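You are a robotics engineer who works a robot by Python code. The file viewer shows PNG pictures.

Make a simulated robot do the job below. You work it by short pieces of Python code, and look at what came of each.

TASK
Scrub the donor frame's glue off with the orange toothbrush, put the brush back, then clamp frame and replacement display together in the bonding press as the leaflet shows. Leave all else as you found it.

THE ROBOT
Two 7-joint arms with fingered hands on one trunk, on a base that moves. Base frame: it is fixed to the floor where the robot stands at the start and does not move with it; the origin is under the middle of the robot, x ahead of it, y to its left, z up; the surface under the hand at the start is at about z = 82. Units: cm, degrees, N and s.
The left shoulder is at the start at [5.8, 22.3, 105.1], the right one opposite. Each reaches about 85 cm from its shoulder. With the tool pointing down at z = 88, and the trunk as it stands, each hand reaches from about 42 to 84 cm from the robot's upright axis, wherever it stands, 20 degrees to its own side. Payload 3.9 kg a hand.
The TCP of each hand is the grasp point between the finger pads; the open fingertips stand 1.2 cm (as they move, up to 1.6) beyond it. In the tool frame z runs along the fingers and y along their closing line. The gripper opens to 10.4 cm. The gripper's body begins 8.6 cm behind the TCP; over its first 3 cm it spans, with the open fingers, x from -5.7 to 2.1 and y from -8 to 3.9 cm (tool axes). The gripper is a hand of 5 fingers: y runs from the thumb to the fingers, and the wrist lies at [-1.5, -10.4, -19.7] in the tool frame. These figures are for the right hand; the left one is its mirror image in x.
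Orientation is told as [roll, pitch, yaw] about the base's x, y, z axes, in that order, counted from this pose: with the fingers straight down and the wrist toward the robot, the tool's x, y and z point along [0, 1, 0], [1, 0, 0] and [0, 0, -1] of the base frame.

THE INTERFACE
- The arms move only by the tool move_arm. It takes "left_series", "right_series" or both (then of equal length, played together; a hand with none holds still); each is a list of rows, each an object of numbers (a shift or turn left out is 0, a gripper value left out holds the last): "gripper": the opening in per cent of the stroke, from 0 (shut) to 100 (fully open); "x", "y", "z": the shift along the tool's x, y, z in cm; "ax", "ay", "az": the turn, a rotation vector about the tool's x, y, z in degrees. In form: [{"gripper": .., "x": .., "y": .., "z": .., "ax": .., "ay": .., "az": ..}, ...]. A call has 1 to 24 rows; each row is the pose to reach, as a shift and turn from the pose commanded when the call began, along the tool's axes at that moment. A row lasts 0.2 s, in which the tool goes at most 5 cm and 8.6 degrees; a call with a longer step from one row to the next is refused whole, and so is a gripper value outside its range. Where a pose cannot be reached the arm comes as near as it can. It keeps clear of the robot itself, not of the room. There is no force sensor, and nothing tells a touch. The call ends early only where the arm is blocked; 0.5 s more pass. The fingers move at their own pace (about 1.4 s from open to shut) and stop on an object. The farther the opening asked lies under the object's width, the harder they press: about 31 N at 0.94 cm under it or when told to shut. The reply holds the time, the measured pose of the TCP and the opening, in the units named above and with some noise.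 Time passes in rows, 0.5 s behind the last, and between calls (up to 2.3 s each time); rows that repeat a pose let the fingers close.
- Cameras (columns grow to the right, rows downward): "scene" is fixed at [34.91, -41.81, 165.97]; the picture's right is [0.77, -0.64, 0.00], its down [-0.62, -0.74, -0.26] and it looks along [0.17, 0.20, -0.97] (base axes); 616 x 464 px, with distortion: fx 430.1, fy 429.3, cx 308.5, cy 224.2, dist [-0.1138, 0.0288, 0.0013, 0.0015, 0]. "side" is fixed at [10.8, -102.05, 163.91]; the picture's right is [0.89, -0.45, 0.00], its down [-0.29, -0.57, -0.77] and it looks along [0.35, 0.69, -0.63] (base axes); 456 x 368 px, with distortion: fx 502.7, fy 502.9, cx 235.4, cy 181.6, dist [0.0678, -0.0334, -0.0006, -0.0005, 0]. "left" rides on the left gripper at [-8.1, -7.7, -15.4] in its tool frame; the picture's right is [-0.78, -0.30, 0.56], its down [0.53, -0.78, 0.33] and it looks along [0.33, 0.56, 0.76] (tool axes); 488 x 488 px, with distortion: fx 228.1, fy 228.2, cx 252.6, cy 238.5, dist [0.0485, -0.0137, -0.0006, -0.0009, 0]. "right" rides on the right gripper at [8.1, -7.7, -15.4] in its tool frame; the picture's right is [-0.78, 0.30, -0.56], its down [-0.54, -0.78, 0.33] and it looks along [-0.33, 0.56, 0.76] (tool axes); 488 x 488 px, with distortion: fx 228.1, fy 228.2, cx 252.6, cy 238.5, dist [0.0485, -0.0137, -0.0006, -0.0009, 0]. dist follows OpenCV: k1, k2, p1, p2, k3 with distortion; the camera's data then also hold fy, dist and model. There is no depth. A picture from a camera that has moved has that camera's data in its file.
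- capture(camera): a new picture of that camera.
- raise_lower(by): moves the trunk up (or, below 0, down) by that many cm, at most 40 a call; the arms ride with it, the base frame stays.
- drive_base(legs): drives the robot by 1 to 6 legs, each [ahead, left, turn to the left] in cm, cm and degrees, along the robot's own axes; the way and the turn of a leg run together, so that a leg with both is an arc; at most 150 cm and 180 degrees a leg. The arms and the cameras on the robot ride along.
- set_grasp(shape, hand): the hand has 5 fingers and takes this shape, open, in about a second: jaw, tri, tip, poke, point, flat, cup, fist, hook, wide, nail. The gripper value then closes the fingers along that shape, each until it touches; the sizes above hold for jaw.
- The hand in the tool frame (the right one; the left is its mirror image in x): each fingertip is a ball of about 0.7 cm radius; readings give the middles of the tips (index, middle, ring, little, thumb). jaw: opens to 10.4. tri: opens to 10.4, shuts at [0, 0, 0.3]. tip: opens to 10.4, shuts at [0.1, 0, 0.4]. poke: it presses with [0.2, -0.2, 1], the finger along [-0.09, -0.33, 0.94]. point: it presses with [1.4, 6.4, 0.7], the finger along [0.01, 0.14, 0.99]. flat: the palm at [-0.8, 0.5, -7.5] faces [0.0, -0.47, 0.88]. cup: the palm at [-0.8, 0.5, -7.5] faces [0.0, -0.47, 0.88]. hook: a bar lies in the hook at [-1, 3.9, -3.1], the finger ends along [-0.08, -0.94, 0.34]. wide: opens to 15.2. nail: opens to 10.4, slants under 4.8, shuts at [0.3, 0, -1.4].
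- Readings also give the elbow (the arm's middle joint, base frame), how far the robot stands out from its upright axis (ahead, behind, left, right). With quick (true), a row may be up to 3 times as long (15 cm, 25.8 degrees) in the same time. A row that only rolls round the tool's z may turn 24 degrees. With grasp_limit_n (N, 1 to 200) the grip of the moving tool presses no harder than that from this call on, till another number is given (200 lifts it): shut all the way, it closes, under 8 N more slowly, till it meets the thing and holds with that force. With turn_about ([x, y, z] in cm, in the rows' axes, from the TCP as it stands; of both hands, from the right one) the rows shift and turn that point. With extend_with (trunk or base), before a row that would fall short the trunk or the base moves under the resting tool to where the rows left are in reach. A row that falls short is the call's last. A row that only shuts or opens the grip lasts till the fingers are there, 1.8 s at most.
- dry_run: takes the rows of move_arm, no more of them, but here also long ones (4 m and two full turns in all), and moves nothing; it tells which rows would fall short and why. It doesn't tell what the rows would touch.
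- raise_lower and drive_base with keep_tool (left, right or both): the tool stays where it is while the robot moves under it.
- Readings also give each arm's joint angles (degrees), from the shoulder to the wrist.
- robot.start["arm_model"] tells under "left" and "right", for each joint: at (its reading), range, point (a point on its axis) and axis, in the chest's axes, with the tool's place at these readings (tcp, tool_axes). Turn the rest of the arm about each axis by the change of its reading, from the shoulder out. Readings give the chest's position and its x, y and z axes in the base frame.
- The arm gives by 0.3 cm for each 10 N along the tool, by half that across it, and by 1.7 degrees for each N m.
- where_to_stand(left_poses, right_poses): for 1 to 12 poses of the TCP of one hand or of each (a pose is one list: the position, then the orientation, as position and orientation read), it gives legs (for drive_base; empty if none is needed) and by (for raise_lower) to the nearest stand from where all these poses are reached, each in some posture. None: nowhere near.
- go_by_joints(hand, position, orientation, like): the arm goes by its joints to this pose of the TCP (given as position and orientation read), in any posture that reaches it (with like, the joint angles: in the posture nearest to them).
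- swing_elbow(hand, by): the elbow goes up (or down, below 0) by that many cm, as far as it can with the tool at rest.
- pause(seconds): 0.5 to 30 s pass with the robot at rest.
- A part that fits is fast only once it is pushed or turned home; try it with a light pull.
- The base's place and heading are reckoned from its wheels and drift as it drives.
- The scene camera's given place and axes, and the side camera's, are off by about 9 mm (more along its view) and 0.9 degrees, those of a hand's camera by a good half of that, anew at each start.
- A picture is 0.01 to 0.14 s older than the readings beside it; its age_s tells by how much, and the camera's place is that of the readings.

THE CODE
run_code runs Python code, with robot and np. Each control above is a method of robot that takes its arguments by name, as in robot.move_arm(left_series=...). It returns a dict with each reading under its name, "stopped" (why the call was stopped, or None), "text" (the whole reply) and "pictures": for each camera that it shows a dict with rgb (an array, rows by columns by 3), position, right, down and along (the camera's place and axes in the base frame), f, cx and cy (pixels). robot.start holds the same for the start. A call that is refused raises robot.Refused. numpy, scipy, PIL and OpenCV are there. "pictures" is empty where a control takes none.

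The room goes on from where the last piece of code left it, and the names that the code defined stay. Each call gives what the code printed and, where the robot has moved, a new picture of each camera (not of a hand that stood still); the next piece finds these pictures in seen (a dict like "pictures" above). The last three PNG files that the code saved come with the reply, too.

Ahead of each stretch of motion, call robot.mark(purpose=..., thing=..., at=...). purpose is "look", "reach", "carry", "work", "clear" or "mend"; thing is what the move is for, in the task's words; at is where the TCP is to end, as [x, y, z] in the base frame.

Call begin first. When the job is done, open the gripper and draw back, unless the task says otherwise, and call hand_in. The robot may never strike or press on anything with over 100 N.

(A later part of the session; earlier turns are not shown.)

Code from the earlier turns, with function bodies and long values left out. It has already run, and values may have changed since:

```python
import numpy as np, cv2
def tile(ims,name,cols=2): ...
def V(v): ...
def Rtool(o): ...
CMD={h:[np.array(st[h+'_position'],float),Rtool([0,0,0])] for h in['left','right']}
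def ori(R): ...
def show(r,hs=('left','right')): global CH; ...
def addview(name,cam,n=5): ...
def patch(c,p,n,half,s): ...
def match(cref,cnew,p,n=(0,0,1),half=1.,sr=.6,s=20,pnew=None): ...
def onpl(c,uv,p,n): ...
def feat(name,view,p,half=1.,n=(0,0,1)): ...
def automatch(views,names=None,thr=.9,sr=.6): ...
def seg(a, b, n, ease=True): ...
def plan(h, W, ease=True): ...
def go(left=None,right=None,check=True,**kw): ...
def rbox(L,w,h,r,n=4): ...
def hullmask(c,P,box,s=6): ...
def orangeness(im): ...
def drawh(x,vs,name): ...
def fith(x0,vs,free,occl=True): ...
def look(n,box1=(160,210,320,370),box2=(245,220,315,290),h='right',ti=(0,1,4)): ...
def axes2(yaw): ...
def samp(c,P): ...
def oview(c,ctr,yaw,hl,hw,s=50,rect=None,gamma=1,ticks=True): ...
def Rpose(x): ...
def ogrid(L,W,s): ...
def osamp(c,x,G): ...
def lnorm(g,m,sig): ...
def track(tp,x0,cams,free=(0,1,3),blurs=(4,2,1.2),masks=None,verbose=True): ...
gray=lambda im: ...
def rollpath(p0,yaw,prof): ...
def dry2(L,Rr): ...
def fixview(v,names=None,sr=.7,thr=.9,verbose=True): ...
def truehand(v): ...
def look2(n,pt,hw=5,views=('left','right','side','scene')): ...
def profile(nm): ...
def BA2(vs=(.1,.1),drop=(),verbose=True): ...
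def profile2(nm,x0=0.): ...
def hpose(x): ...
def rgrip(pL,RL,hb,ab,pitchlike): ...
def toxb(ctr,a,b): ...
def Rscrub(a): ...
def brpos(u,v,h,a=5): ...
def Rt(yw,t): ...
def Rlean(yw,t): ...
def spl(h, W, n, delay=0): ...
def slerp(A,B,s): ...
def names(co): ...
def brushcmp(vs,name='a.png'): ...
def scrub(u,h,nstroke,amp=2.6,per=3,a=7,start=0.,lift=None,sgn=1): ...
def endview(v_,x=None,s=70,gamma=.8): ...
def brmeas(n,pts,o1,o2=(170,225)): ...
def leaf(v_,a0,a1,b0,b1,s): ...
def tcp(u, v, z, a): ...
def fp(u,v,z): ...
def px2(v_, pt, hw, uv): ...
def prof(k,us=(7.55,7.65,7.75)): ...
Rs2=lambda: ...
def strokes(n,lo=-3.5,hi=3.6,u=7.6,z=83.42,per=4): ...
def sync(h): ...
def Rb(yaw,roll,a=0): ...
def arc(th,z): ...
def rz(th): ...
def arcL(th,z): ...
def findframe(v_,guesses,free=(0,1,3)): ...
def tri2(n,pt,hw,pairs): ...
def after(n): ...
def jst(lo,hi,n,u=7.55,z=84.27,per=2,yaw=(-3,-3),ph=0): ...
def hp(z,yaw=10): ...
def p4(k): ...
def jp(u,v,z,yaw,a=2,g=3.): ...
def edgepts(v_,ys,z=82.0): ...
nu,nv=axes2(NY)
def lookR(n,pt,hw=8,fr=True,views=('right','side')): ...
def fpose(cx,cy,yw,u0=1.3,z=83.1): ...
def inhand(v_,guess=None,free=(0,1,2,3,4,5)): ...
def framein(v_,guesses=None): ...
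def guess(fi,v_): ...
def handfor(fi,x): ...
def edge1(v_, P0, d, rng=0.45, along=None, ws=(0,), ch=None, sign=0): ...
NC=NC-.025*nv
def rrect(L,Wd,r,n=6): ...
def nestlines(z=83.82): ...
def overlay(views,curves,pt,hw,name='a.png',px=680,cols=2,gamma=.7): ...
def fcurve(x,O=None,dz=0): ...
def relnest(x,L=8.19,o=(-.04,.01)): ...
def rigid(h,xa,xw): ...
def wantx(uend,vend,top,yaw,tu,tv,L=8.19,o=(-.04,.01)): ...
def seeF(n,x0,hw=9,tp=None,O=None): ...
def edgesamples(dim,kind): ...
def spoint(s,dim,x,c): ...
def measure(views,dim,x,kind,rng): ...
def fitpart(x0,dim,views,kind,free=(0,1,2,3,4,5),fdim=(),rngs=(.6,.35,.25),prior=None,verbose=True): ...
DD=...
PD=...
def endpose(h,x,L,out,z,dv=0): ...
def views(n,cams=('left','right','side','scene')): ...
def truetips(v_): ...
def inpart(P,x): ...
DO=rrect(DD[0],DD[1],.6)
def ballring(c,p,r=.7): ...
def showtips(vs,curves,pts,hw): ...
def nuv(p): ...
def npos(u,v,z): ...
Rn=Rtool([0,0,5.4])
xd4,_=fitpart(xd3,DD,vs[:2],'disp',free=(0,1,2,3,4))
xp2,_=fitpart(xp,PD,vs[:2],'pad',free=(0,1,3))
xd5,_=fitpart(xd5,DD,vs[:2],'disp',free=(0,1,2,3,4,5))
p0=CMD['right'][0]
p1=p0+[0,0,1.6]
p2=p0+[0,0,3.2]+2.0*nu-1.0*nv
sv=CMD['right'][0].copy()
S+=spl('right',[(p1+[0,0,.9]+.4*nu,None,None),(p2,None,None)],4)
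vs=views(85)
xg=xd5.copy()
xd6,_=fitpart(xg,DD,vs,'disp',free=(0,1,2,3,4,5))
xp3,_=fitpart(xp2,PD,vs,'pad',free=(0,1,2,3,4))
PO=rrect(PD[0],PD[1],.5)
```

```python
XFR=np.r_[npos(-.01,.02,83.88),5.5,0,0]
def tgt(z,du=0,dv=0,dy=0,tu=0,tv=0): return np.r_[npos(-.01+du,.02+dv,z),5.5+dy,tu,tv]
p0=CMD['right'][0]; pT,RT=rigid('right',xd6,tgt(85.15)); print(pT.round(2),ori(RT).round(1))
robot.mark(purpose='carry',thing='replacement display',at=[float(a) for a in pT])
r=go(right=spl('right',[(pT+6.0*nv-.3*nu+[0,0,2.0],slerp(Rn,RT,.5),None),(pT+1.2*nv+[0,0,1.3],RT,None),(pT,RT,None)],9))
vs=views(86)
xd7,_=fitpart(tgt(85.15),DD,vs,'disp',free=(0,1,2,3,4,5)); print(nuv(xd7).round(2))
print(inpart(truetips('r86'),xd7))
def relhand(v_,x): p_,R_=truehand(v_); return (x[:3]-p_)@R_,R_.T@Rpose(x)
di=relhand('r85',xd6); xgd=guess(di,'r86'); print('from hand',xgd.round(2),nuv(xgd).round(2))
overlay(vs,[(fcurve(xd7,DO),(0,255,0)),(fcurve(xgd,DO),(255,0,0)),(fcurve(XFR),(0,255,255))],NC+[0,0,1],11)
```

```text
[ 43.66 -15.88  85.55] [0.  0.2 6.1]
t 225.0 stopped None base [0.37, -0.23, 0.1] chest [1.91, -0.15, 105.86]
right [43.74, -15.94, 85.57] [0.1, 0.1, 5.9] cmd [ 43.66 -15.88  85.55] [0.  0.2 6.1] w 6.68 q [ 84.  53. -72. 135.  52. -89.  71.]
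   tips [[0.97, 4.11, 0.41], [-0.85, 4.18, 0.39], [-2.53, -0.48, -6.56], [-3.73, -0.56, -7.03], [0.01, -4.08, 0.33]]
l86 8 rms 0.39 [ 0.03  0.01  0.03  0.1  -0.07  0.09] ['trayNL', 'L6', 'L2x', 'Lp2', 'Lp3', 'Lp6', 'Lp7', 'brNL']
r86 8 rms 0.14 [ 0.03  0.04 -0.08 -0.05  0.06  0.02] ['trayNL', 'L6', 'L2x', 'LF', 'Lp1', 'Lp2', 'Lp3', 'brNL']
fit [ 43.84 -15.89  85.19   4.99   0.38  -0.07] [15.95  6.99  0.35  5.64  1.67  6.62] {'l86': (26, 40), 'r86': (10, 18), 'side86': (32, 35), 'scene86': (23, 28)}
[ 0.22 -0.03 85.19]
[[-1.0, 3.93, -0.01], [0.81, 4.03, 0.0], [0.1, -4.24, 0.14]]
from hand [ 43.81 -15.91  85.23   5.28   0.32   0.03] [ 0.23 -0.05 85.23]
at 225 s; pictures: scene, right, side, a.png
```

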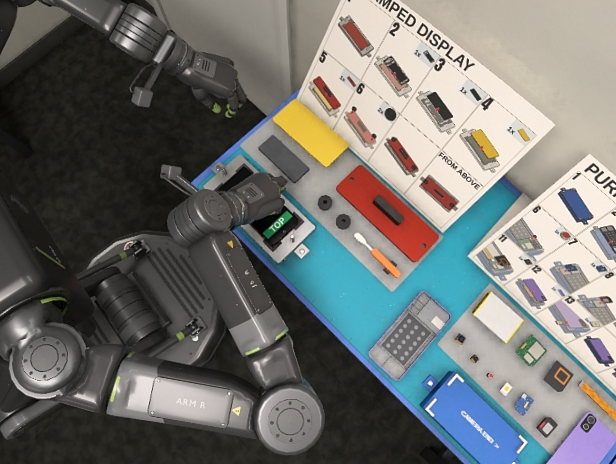

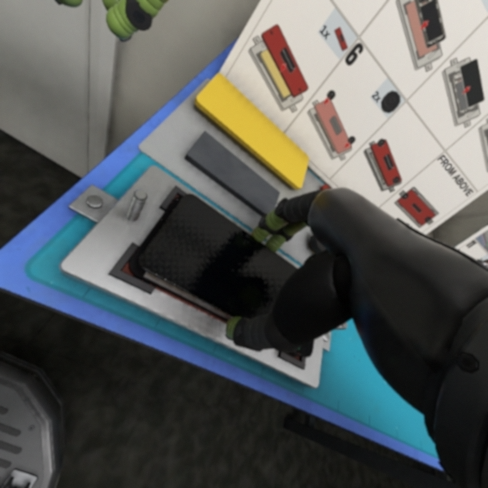

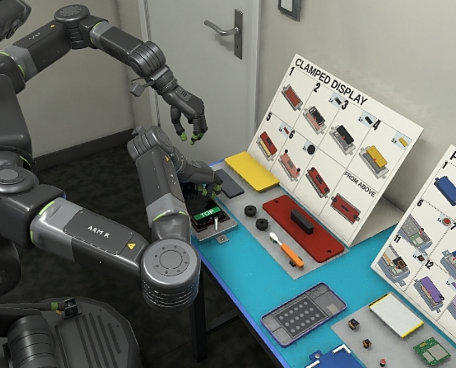

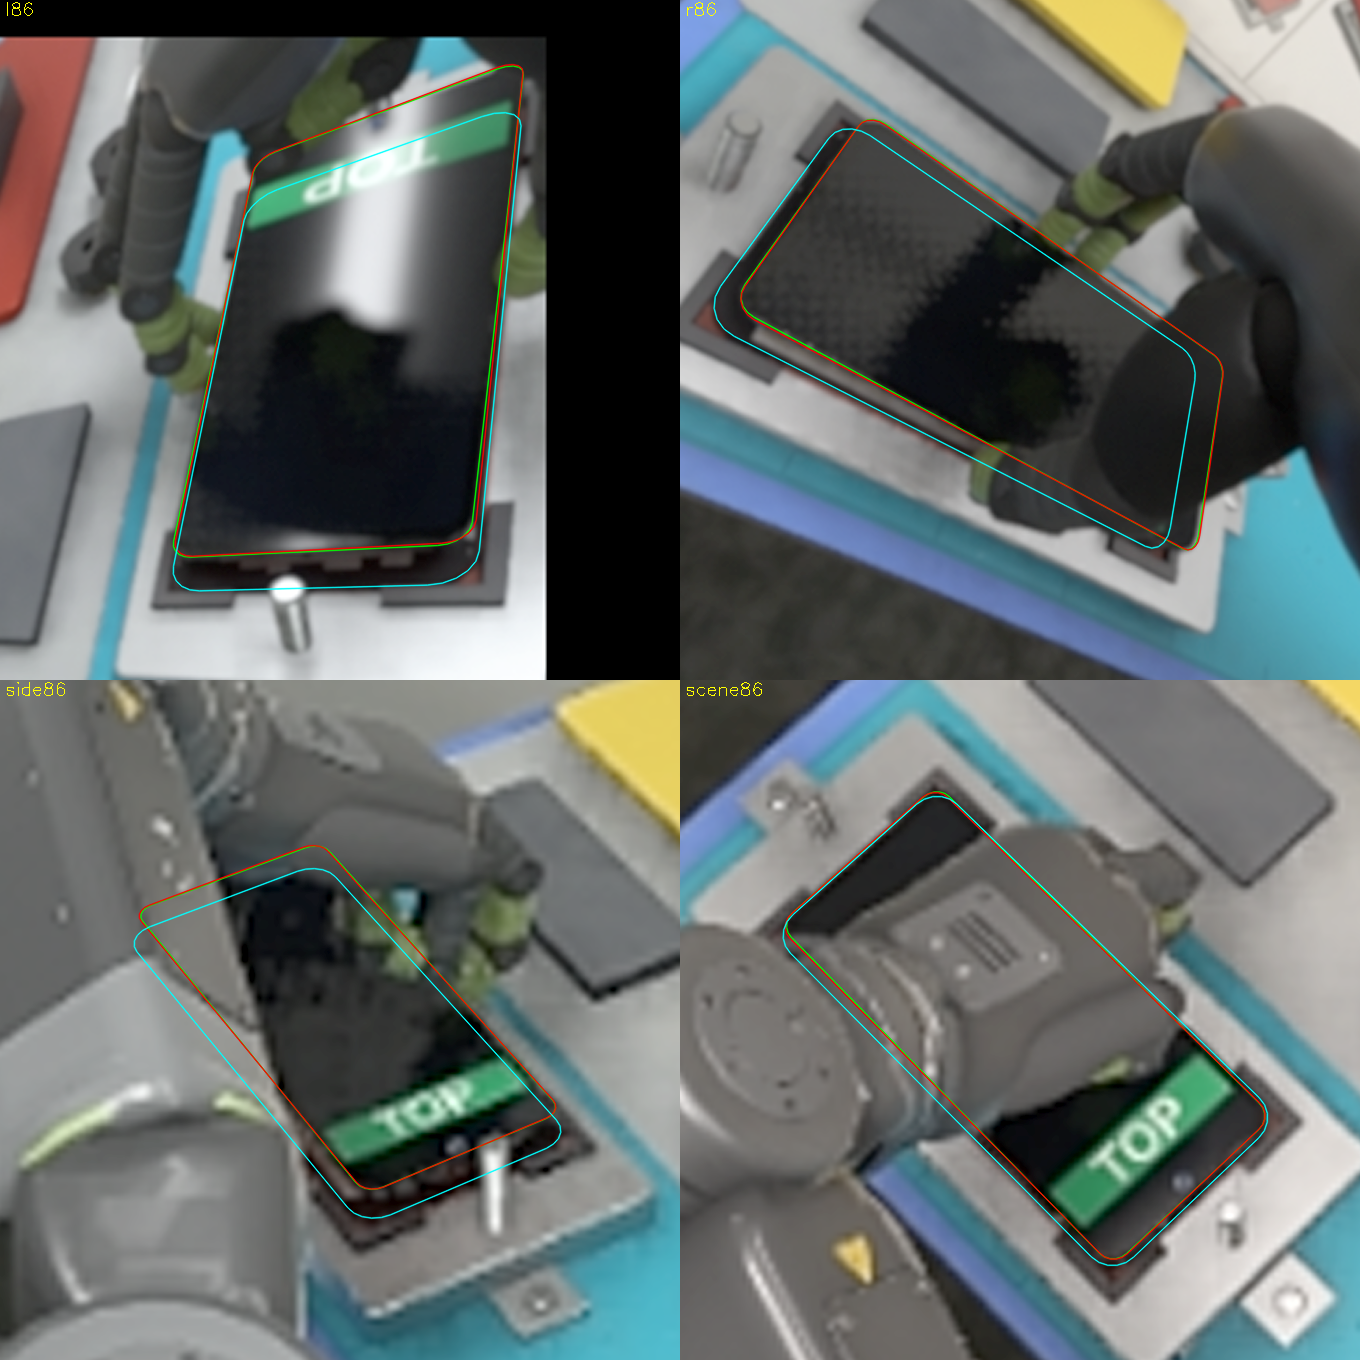

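```python
xa=(xd7+2*xgd)/3; pT,RT=rigid('right',xa,tgt(84.5,du=0.02)); print(pT.round(2),ori(RT).round(1))
robot.mark(purpose='carry',thing='replacement display',at=[float(a) for a in pT])
r=go(right=spl('right',[(pT+[0,0,.35],RT,None),(pT,RT,None)],4))
def seeD(n,xg):
    vs=views(n); xgd=guess(di,f'r{n}'); print('from hand',nuv(xgd).round(2),xgd[3:].round(2))
    x,_=fitpart(xgd,DD,vs,'disp',free=(0,1,2,3,4,5),rngs=(.2,.15),prior=[.1,.1,.1,.4,.5,.5]); print(nuv(x).round(2))
    print([nuv(p).round(2).tolist() for p in truetips(f'r{n}')])
    overlay(vs,[(fcurve(xgd,DO),(255,0,0)),(fcurve(XFR),(0,255,255))],NC+[0,0,1],11)
    return xgd,x
xgd,xd7=seeD(87,None)
```

```text
[ 43.71 -15.66  84.84] [0.  0.6 6.4]
t 226.1 stopped None base [0.37, -0.23, 0.1] chest [1.91, -0.14, 105.86]
right [43.9, -15.63, 84.91] [0.1, 0.1, 6.4] cmd [ 43.71 -15.66  84.84] [0.  0.6 6.4] w 6.68 q [ 83.  53. -73. 134.  51. -88.  71.]
   tips [[0.97, 4.11, 0.41], [-0.85, 4.18, 0.39], [-2.53, -0.48, -6.56], [-3.73, -0.56, -7.03], [0.01, -4.08, 0.33]]
l87 10 rms 0.53 [ 0.05  0.03  0.05  0.06 -0.03  0.06] ['trayNL', 'L6', 'L2x', 'Lp2', 'Lp3', 'Lp6', 'Lp7', 'n1b', 'n2b', 'brNL']
r87 8 rms 0.16 [-0.05 -0.02 -0.13 -0.08  0.06  0.02] ['trayNL', 'L6', 'L2x', 'LF', 'Lp1', 'Lp2', 'Lp3', 'brNL']
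from hand [-0.18  0.13 84.59] [5.8  0.35 0.04]
fit [ 43.94 -15.51  84.55   5.46   0.32  -0.01] [15.95  6.99  0.35  5.64  1.67  6.62] {'l87': (37, 39), 'r87': (8, 23), 'side87': (31, 31), 'scene87': (29, 31)}
[-0.15  0.11 84.55]
[[-1.21, 4.09, 84.57], [0.61, 4.19, 84.58], [-0.09, -4.08, 84.65]]
at 226 s; pictures: scene, right, side, a.png
```

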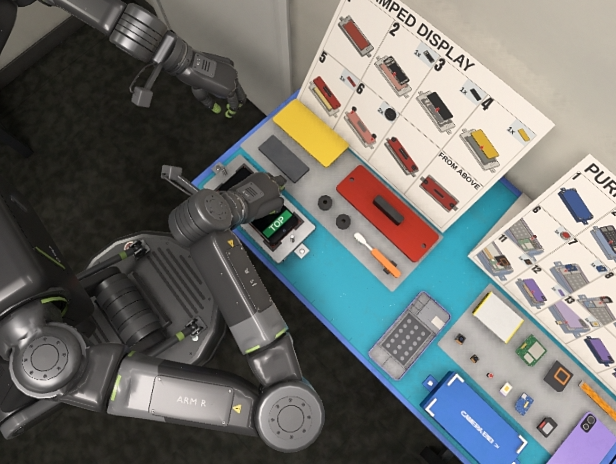

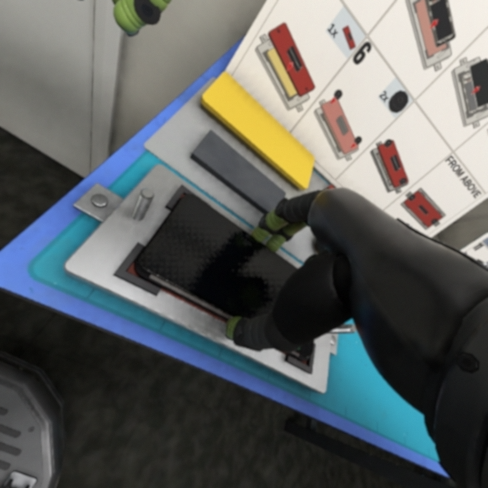

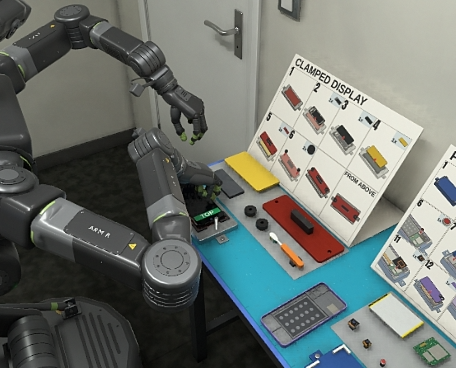

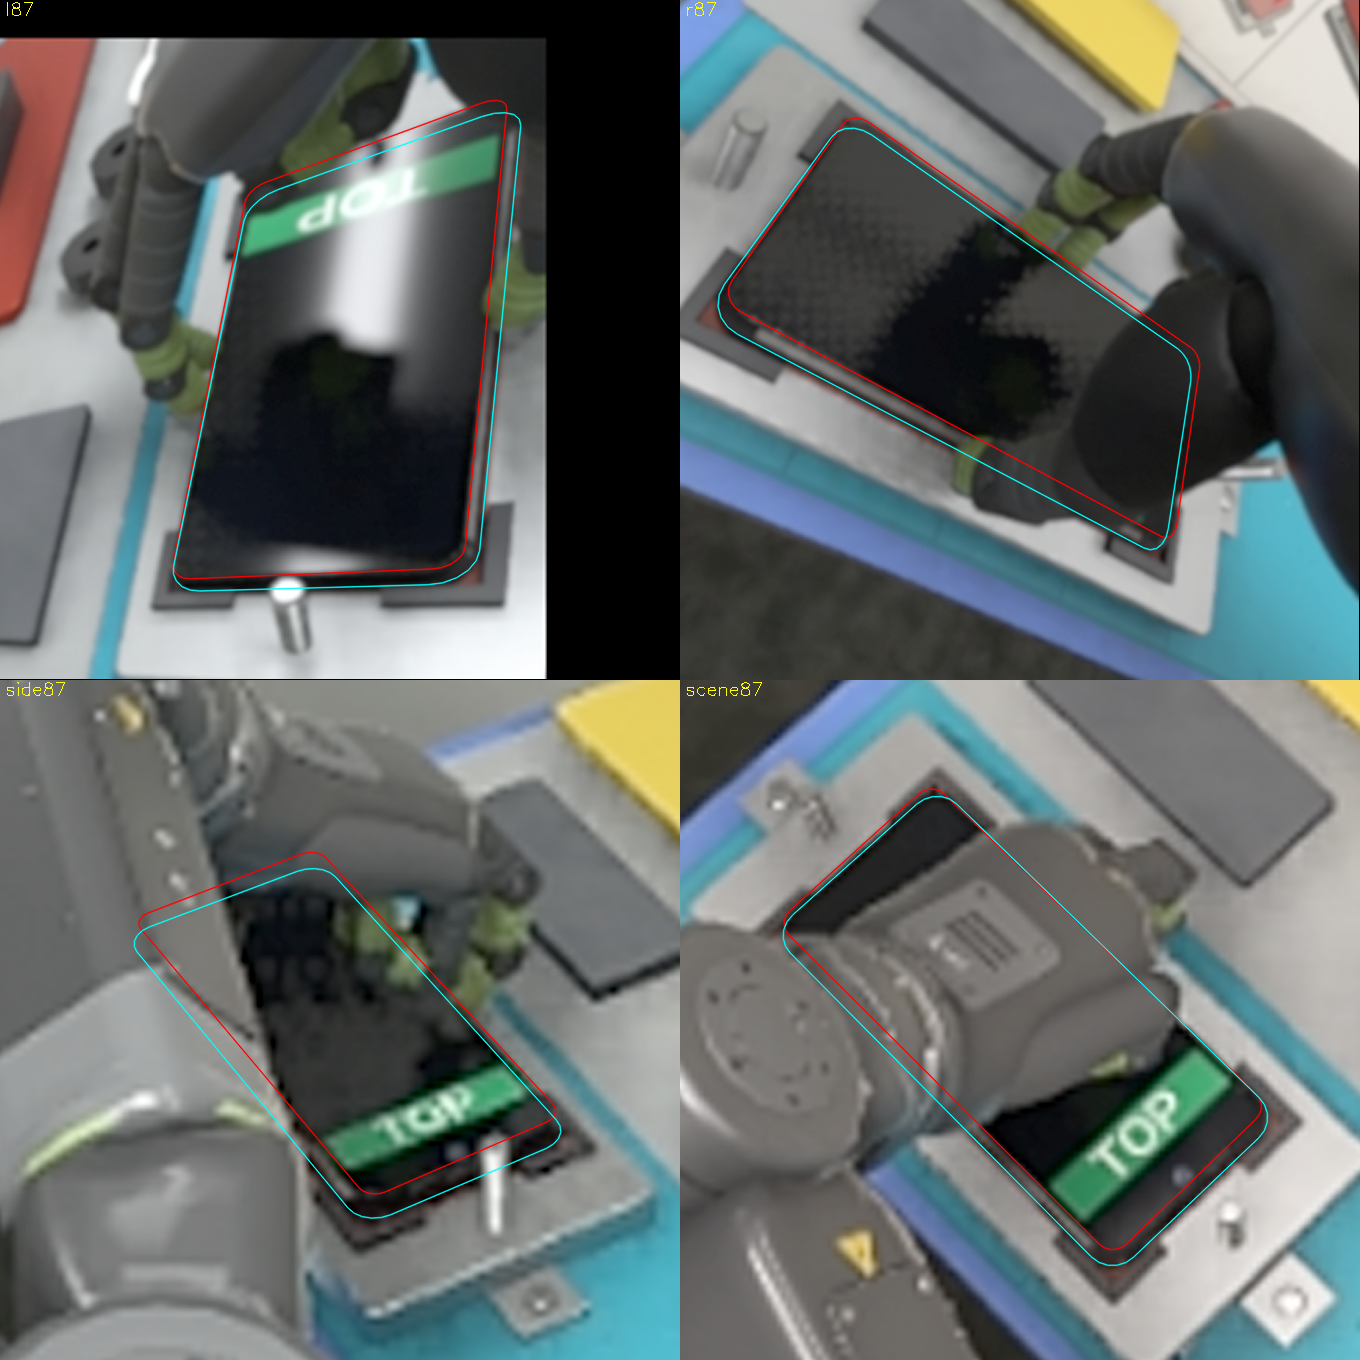

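```python
p0=CMD['right'][0]; p1=p0+.09*nu-.07*nv+[0,0,-.05]; p2=p1+[0,0,-.3]
robot.mark(purpose='carry',thing='replacement display',at=[float(a) for a in p2])
r=go(right=plan('right',[(p1,None,None,2),(p2,None,None,3)]))
xgd,xd7=seeD(88,None)
```

```text
t 227.4 stopped None base [0.37, -0.23, 0.1] chest [1.81, -0.09, 105.75]
right [43.64, -15.62, 84.78] [0.2, 0.3, 6.3] cmd [ 43.64 -15.76  84.49] [0.  0.6 6.4] w 6.63 q [ 83.  53. -73. 135.  51. -88.  71.]
   tips [[0.95, 4.16, 0.34], [-0.85, 4.18, 0.39], [-2.53, -0.48, -6.56], [-3.73, -0.56, -7.03], [0.06, -4.06, 0.34]]
l88 10 rms 0.48 [-0.05 -0.12  0.08  0.08 -0.01  0.15] ['trayNL', 'L6', 'L2x', 'Lp2', 'Lp3', 'Lp6', 'Lp7', 'n1b', 'n2b', 'brNL']
r88 8 rms 0.19 [ 0.04  0.02 -0.11 -0.08  0.03  0.01] ['trayNL', 'L6', 'L2x', 'LF', 'Lp1', 'Lp2', 'Lp3', 'brNL']
from hand [-0.11 -0.11 84.49] [5.67 0.16 0.12]
fit [ 43.84 -15.59  84.4    5.54   0.34  -0.09] [15.95  6.99  0.35  5.64  1.67  6.62] {'l88': (33, 39), 'r88': (12, 19), 'side88': (27, 27), 'scene88': (30, 31)}
[-0.08  0.   84.4 ]
[[-1.11, 3.9, 84.53], [0.69, 3.95, 84.47], [-0.08, -4.31, 84.56]]
at 227 s; pictures: scene, side, a.png
```

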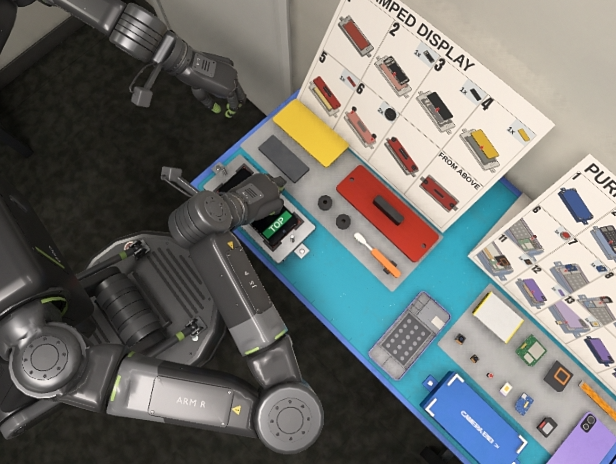

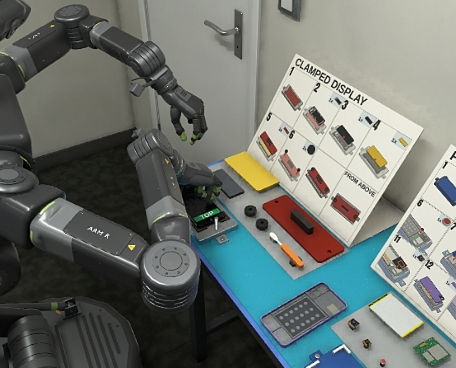

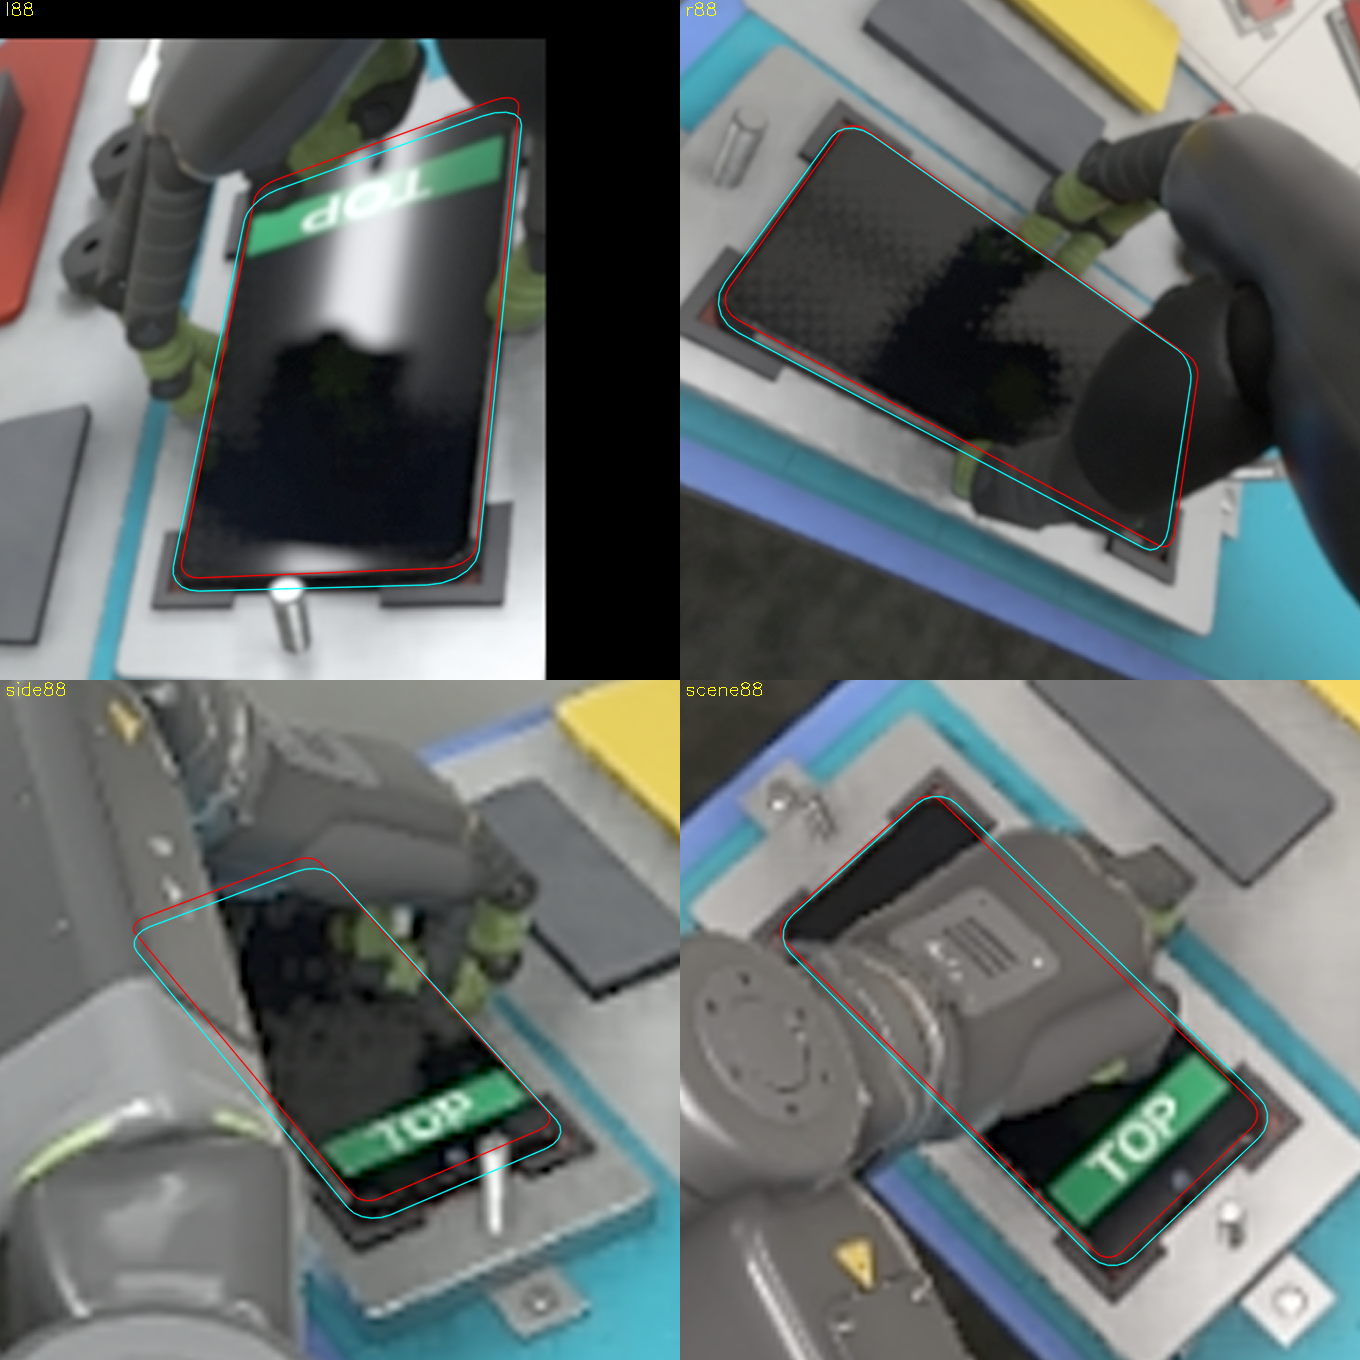

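```python
p0=CMD['right'][0]; p1=p0+[0,0,.25]+.04*nu
robot.mark(purpose='carry',thing='replacement display',at=[float(a) for a in p1])
r=go(right=plan('right',[(p1,None,62,2),(p1+[0,0,.1],None,76,4)],ease=False))
vs=views(89)
xd8,_=fitpart(tgt(84.25),DD,vs,'disp',free=(0,1,2,3,4,5),rngs=(.3,.2,.15),prior=[.3,.3,.3,1,1,1]); print(nuv(xd8).round(2))
overlay(vs,[(fcurve(xd8,DO),(255,0,0)),(fcurve(XFR),(0,255,255))],NC+[0,0,1],11,name='b.png')
overlay([('l89',NC-6*nu),('r89',NC-5*nu),('side89',NC+6*nu),('scene89',NC+6*nu)],[],NC,6,gamma=.5)
```

```text
t 229.4 stopped None base [0.36, -0.24, 0.1] chest [1.84, -0.11, 105.74]
right [43.58, -15.75, 84.94] [0.1, 0.7, 6.5] cmd [ 43.65 -15.8   84.84] [0.  0.6 6.4] w 7.98 q [ 83.  53. -72. 134.  52. -88.  71.]
   tips [[0.91, 4.75, 0.46], [-0.91, 4.76, 0.47], [-2.52, -0.68, -5.58], [-3.66, -0.79, -6.41], [0.01, -4.83, 0.32]]
l89 10 rms 0.38 [-0.05 -0.11  0.1   0.04 -0.05  0.14] ['trayNL', 'L6', 'L2x', 'Lp2', 'Lp3', 'Lp6', 'Lp7', 'n1b', 'n2b', 'brNL']
r89 8 rms 0.15 [-0.01  0.01 -0.2  -0.12  0.09  0.1 ] ['trayNL', 'L6', 'L2x', 'LF', 'Lp1', 'Lp2', 'Lp3', 'brNL']
fit [ 43.82 -15.65  84.23   5.7   -0.31   0.41] [15.95  6.99  0.35  5.64  1.67  6.62] {'l89': (25, 36), 'r89': (17, 19), 'side89': (28, 28), 'scene89': (27, 30)}
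[-0.02 -0.02 84.23]
at 229 s; pictures: scene, right, side, b.png, a.png
```

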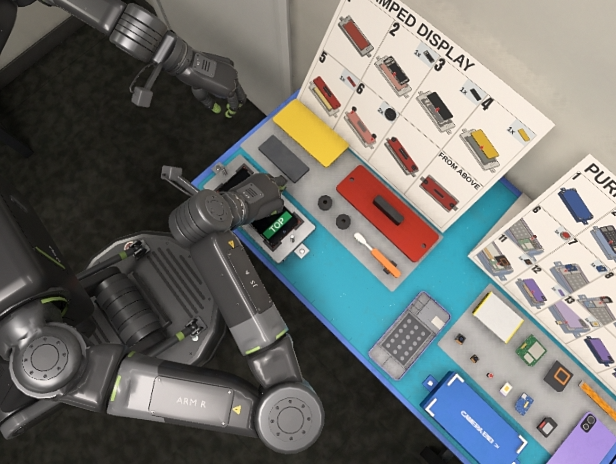

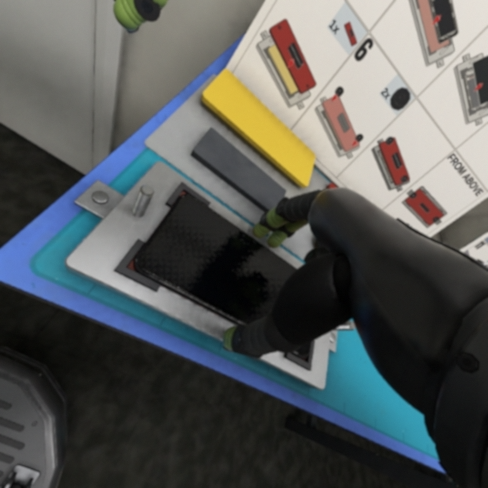

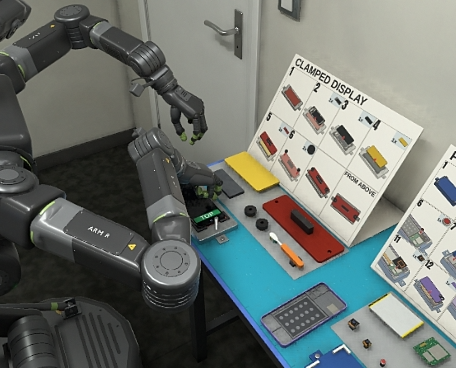

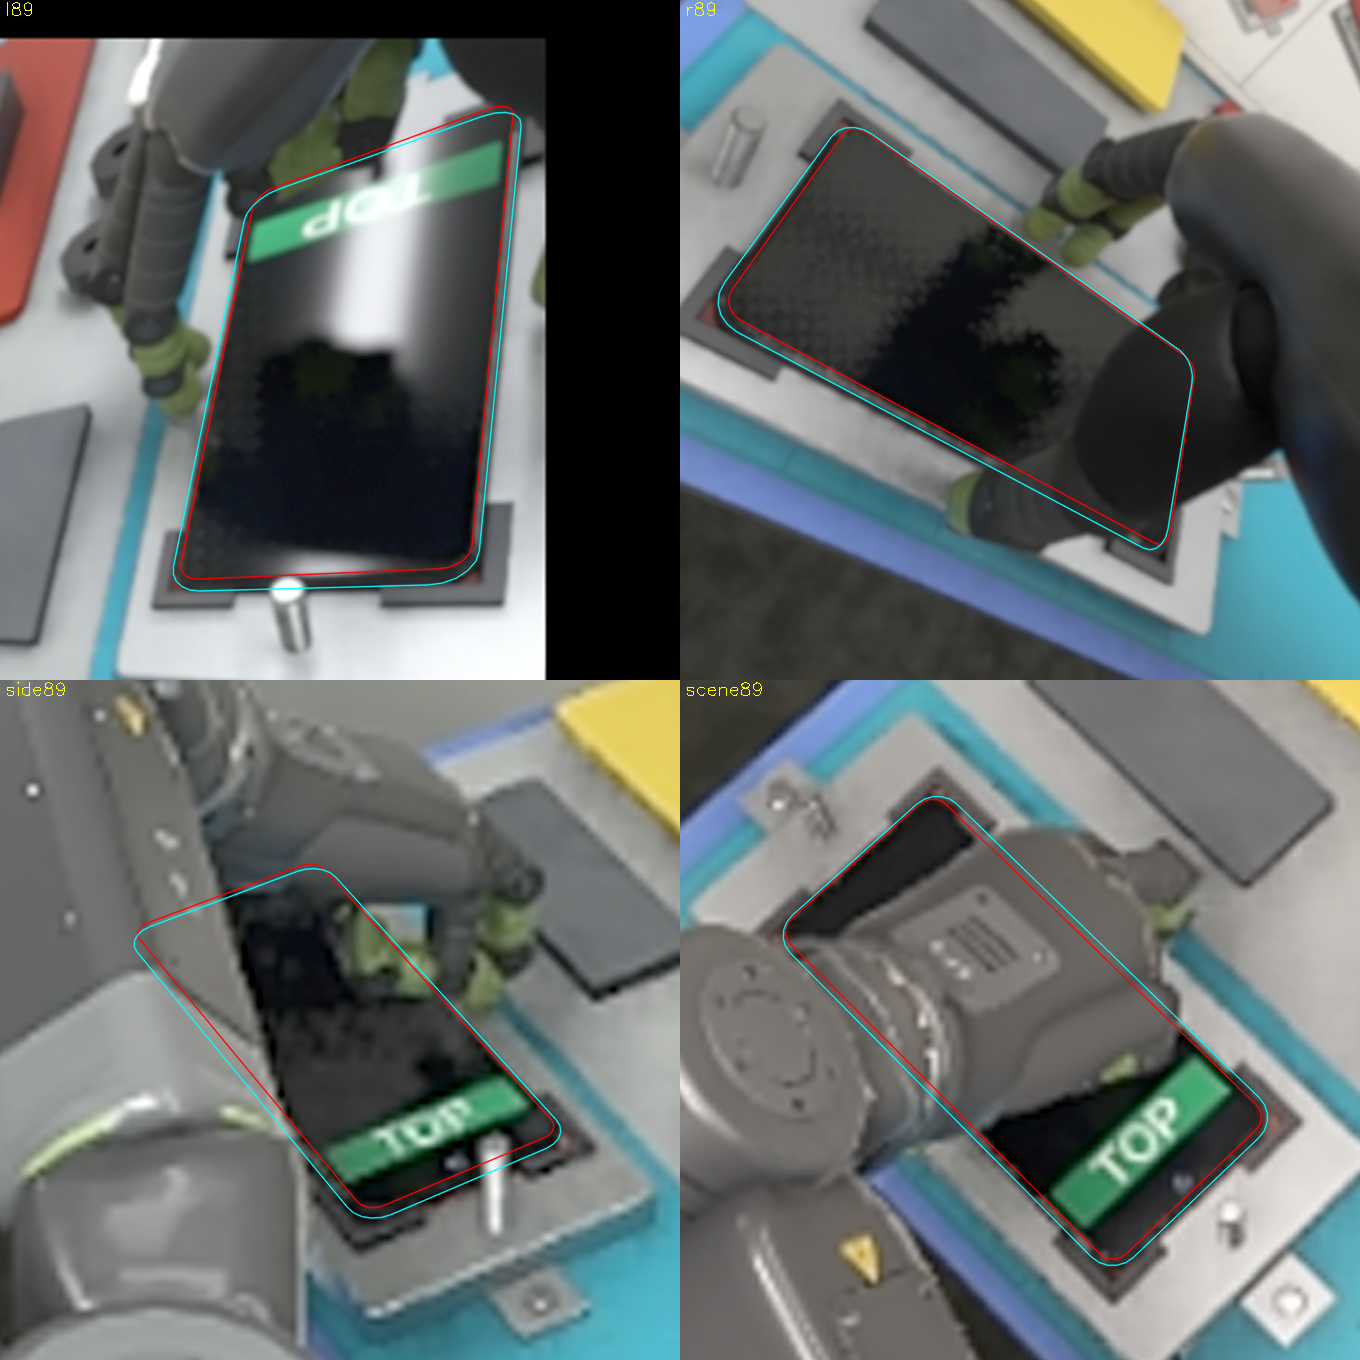

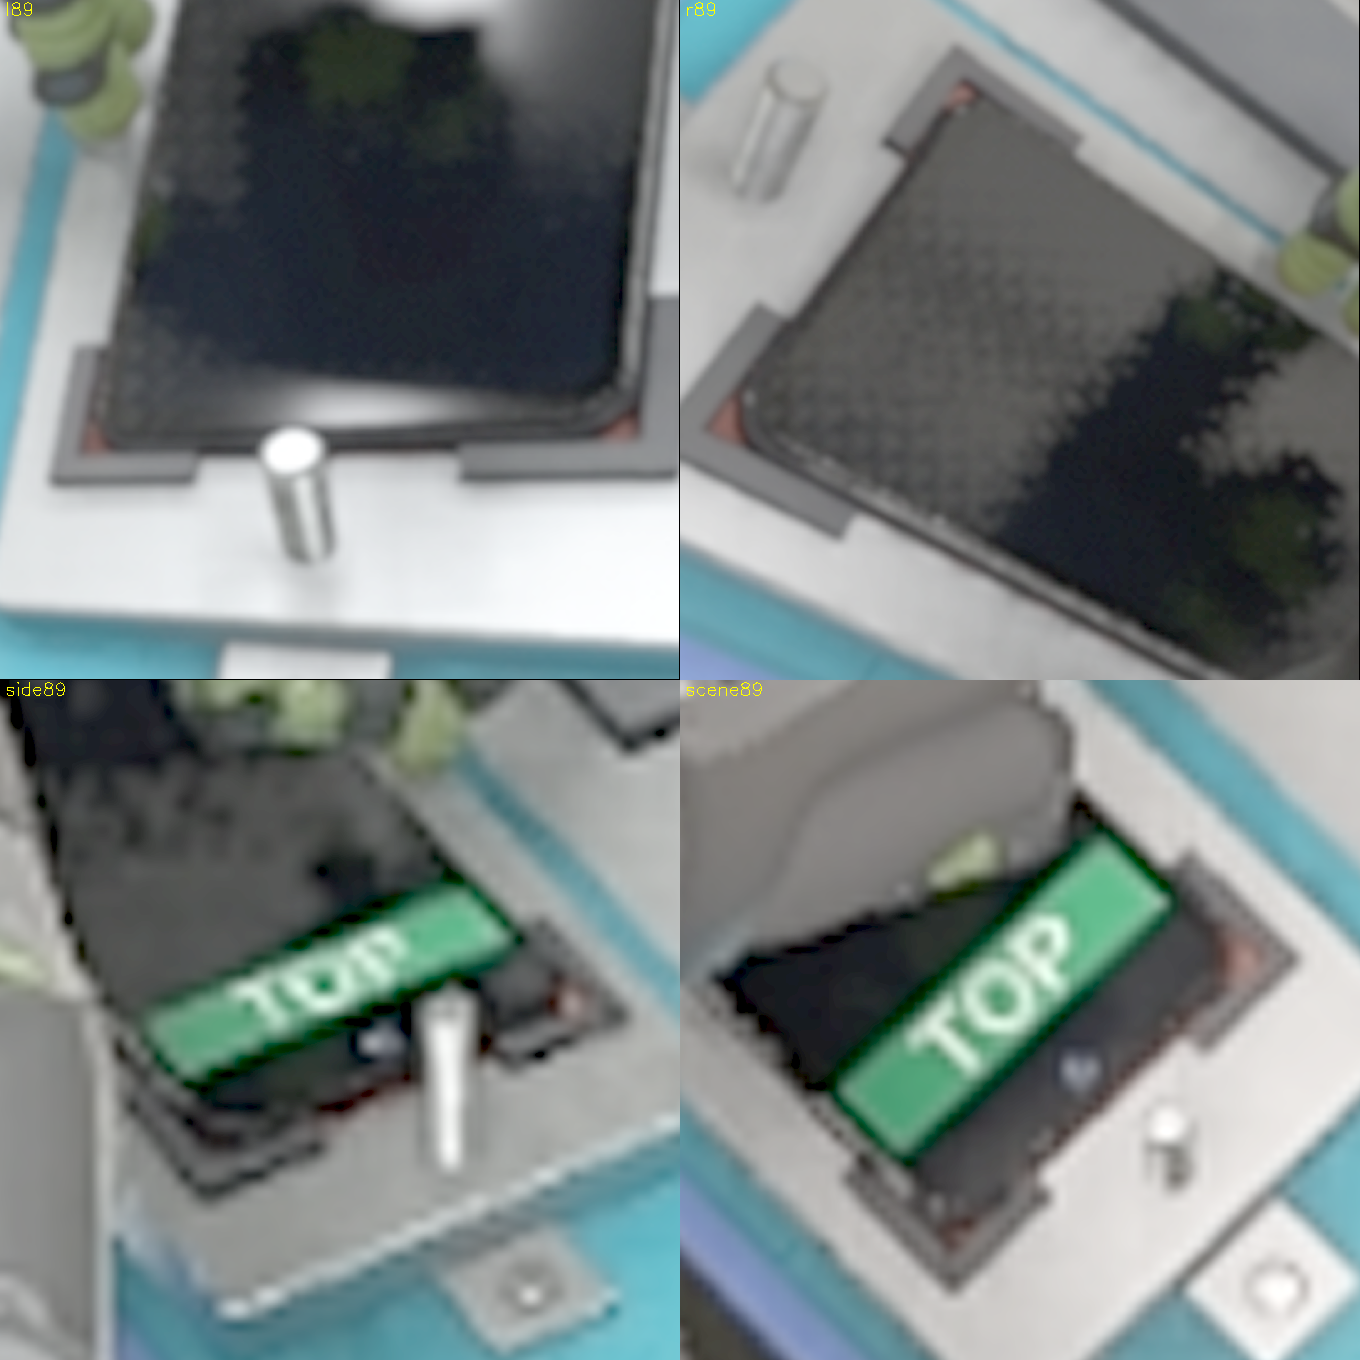

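```python
p0=CMD['right'][0]; Rp=Rtool([0,0,8]); pc=np.r_[NC[:2],0]
robot.mark(purpose='work',thing='replacement display',at=[float(pc[0]),float(pc[1]),85.15])
S=spl('right',[(p0+[0,0,1.5],None,72),(pc+[0,0,87.0],Rp,35),(pc+[0,0,86.5],Rp,10)],7)
S+=seg((pc+[0,0,86.5],Rp,10),(pc+[0,0,85.15],Rp,10),4,True)
r=go(right=S)
vs=views(90)
xd9,_=fitpart(xd8,DD,vs,'disp',free=(0,1,2,3,4,5),rngs=(.3,.2,.15),prior=[.3,.3,.3,1,1,1]); print(nuv(xd9).round(2))
print([nuv(p).round(2).tolist() for p in truetips('r90')])
overlay([('l90',NC-6*nu),('r90',NC-5*nu),('side90',NC+6*nu),('scene90',NC+6*nu)],[],NC,6,gamma=.5)
xp3,_=fitpart(xp3,PD,vs+['scene89','r89','side89'],'pad',free=(0,1,2,3)); print(nuv(xp3).round(2))
tile([oview(V(v),npos(-4.2,11,82.85),5.4,8,4,40) for v in ('scene90','r90','r89','side90')],'b.png')
```

```text
t 232.2 stopped None base [0.37, -0.24, 0.1] chest [1.83, -0.1, 105.74]
right [44.07, -15.66, 85.33] [0.2, -0.1, 8.0] cmd [ 43.85 -15.67  85.15] [0. 0. 8.] w 1.08 q [ 83.  53. -72. 134.  52. -87.  69.]
   tips [[0.83, 1.06, 0.33], [-0.94, 1.03, 0.33], [-2.52, -0.68, -5.58], [-3.57, -0.77, -6.25], [-0.07, -0.91, 0.16]]
l90 10 rms 0.37 [-0.04 -0.12  0.09  0.09 -0.04  0.15] ['trayNL', 'L6', 'L2x', 'Lp2', 'Lp3', 'Lp6', 'Lp7', 'n1b', 'n2b', 'brNL']
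r90 8 rms 0.19 [ 0.01  0.04 -0.01  0.    0.08  0.01] ['trayNL', 'L6', 'L2x', 'LF', 'Lp1', 'Lp2', 'Lp3', 'brNL']
fit [ 43.64 -15.64  84.37   6.14   0.51   1.65] [15.95  6.99  0.35  5.64  1.67  6.62] {'l90': (16, 26), 'r90': (15, 17), 'side90': (30, 30), 'scene90': (29, 29)}
[-0.05 -0.2  84.37]
[[-0.86, 1.21, 84.99], [0.91, 1.26, 84.98], [0.13, -0.72, 85.16]]
fit [62.38 -9.5  83.45  6.21 -1.45  0.  ] [16.31  7.33  0.53] {'l90': (25, 29), 'r90': (18, 26), 'side90': (38, 38), 'scene90': (38, 38), 'scene89': (38, 38), 'r89': (17, 26), 'side89': (38, 38)}
[-4.4  19.03 83.45]
at 232 s; pictures: scene, right, side, a.png, b.png
```

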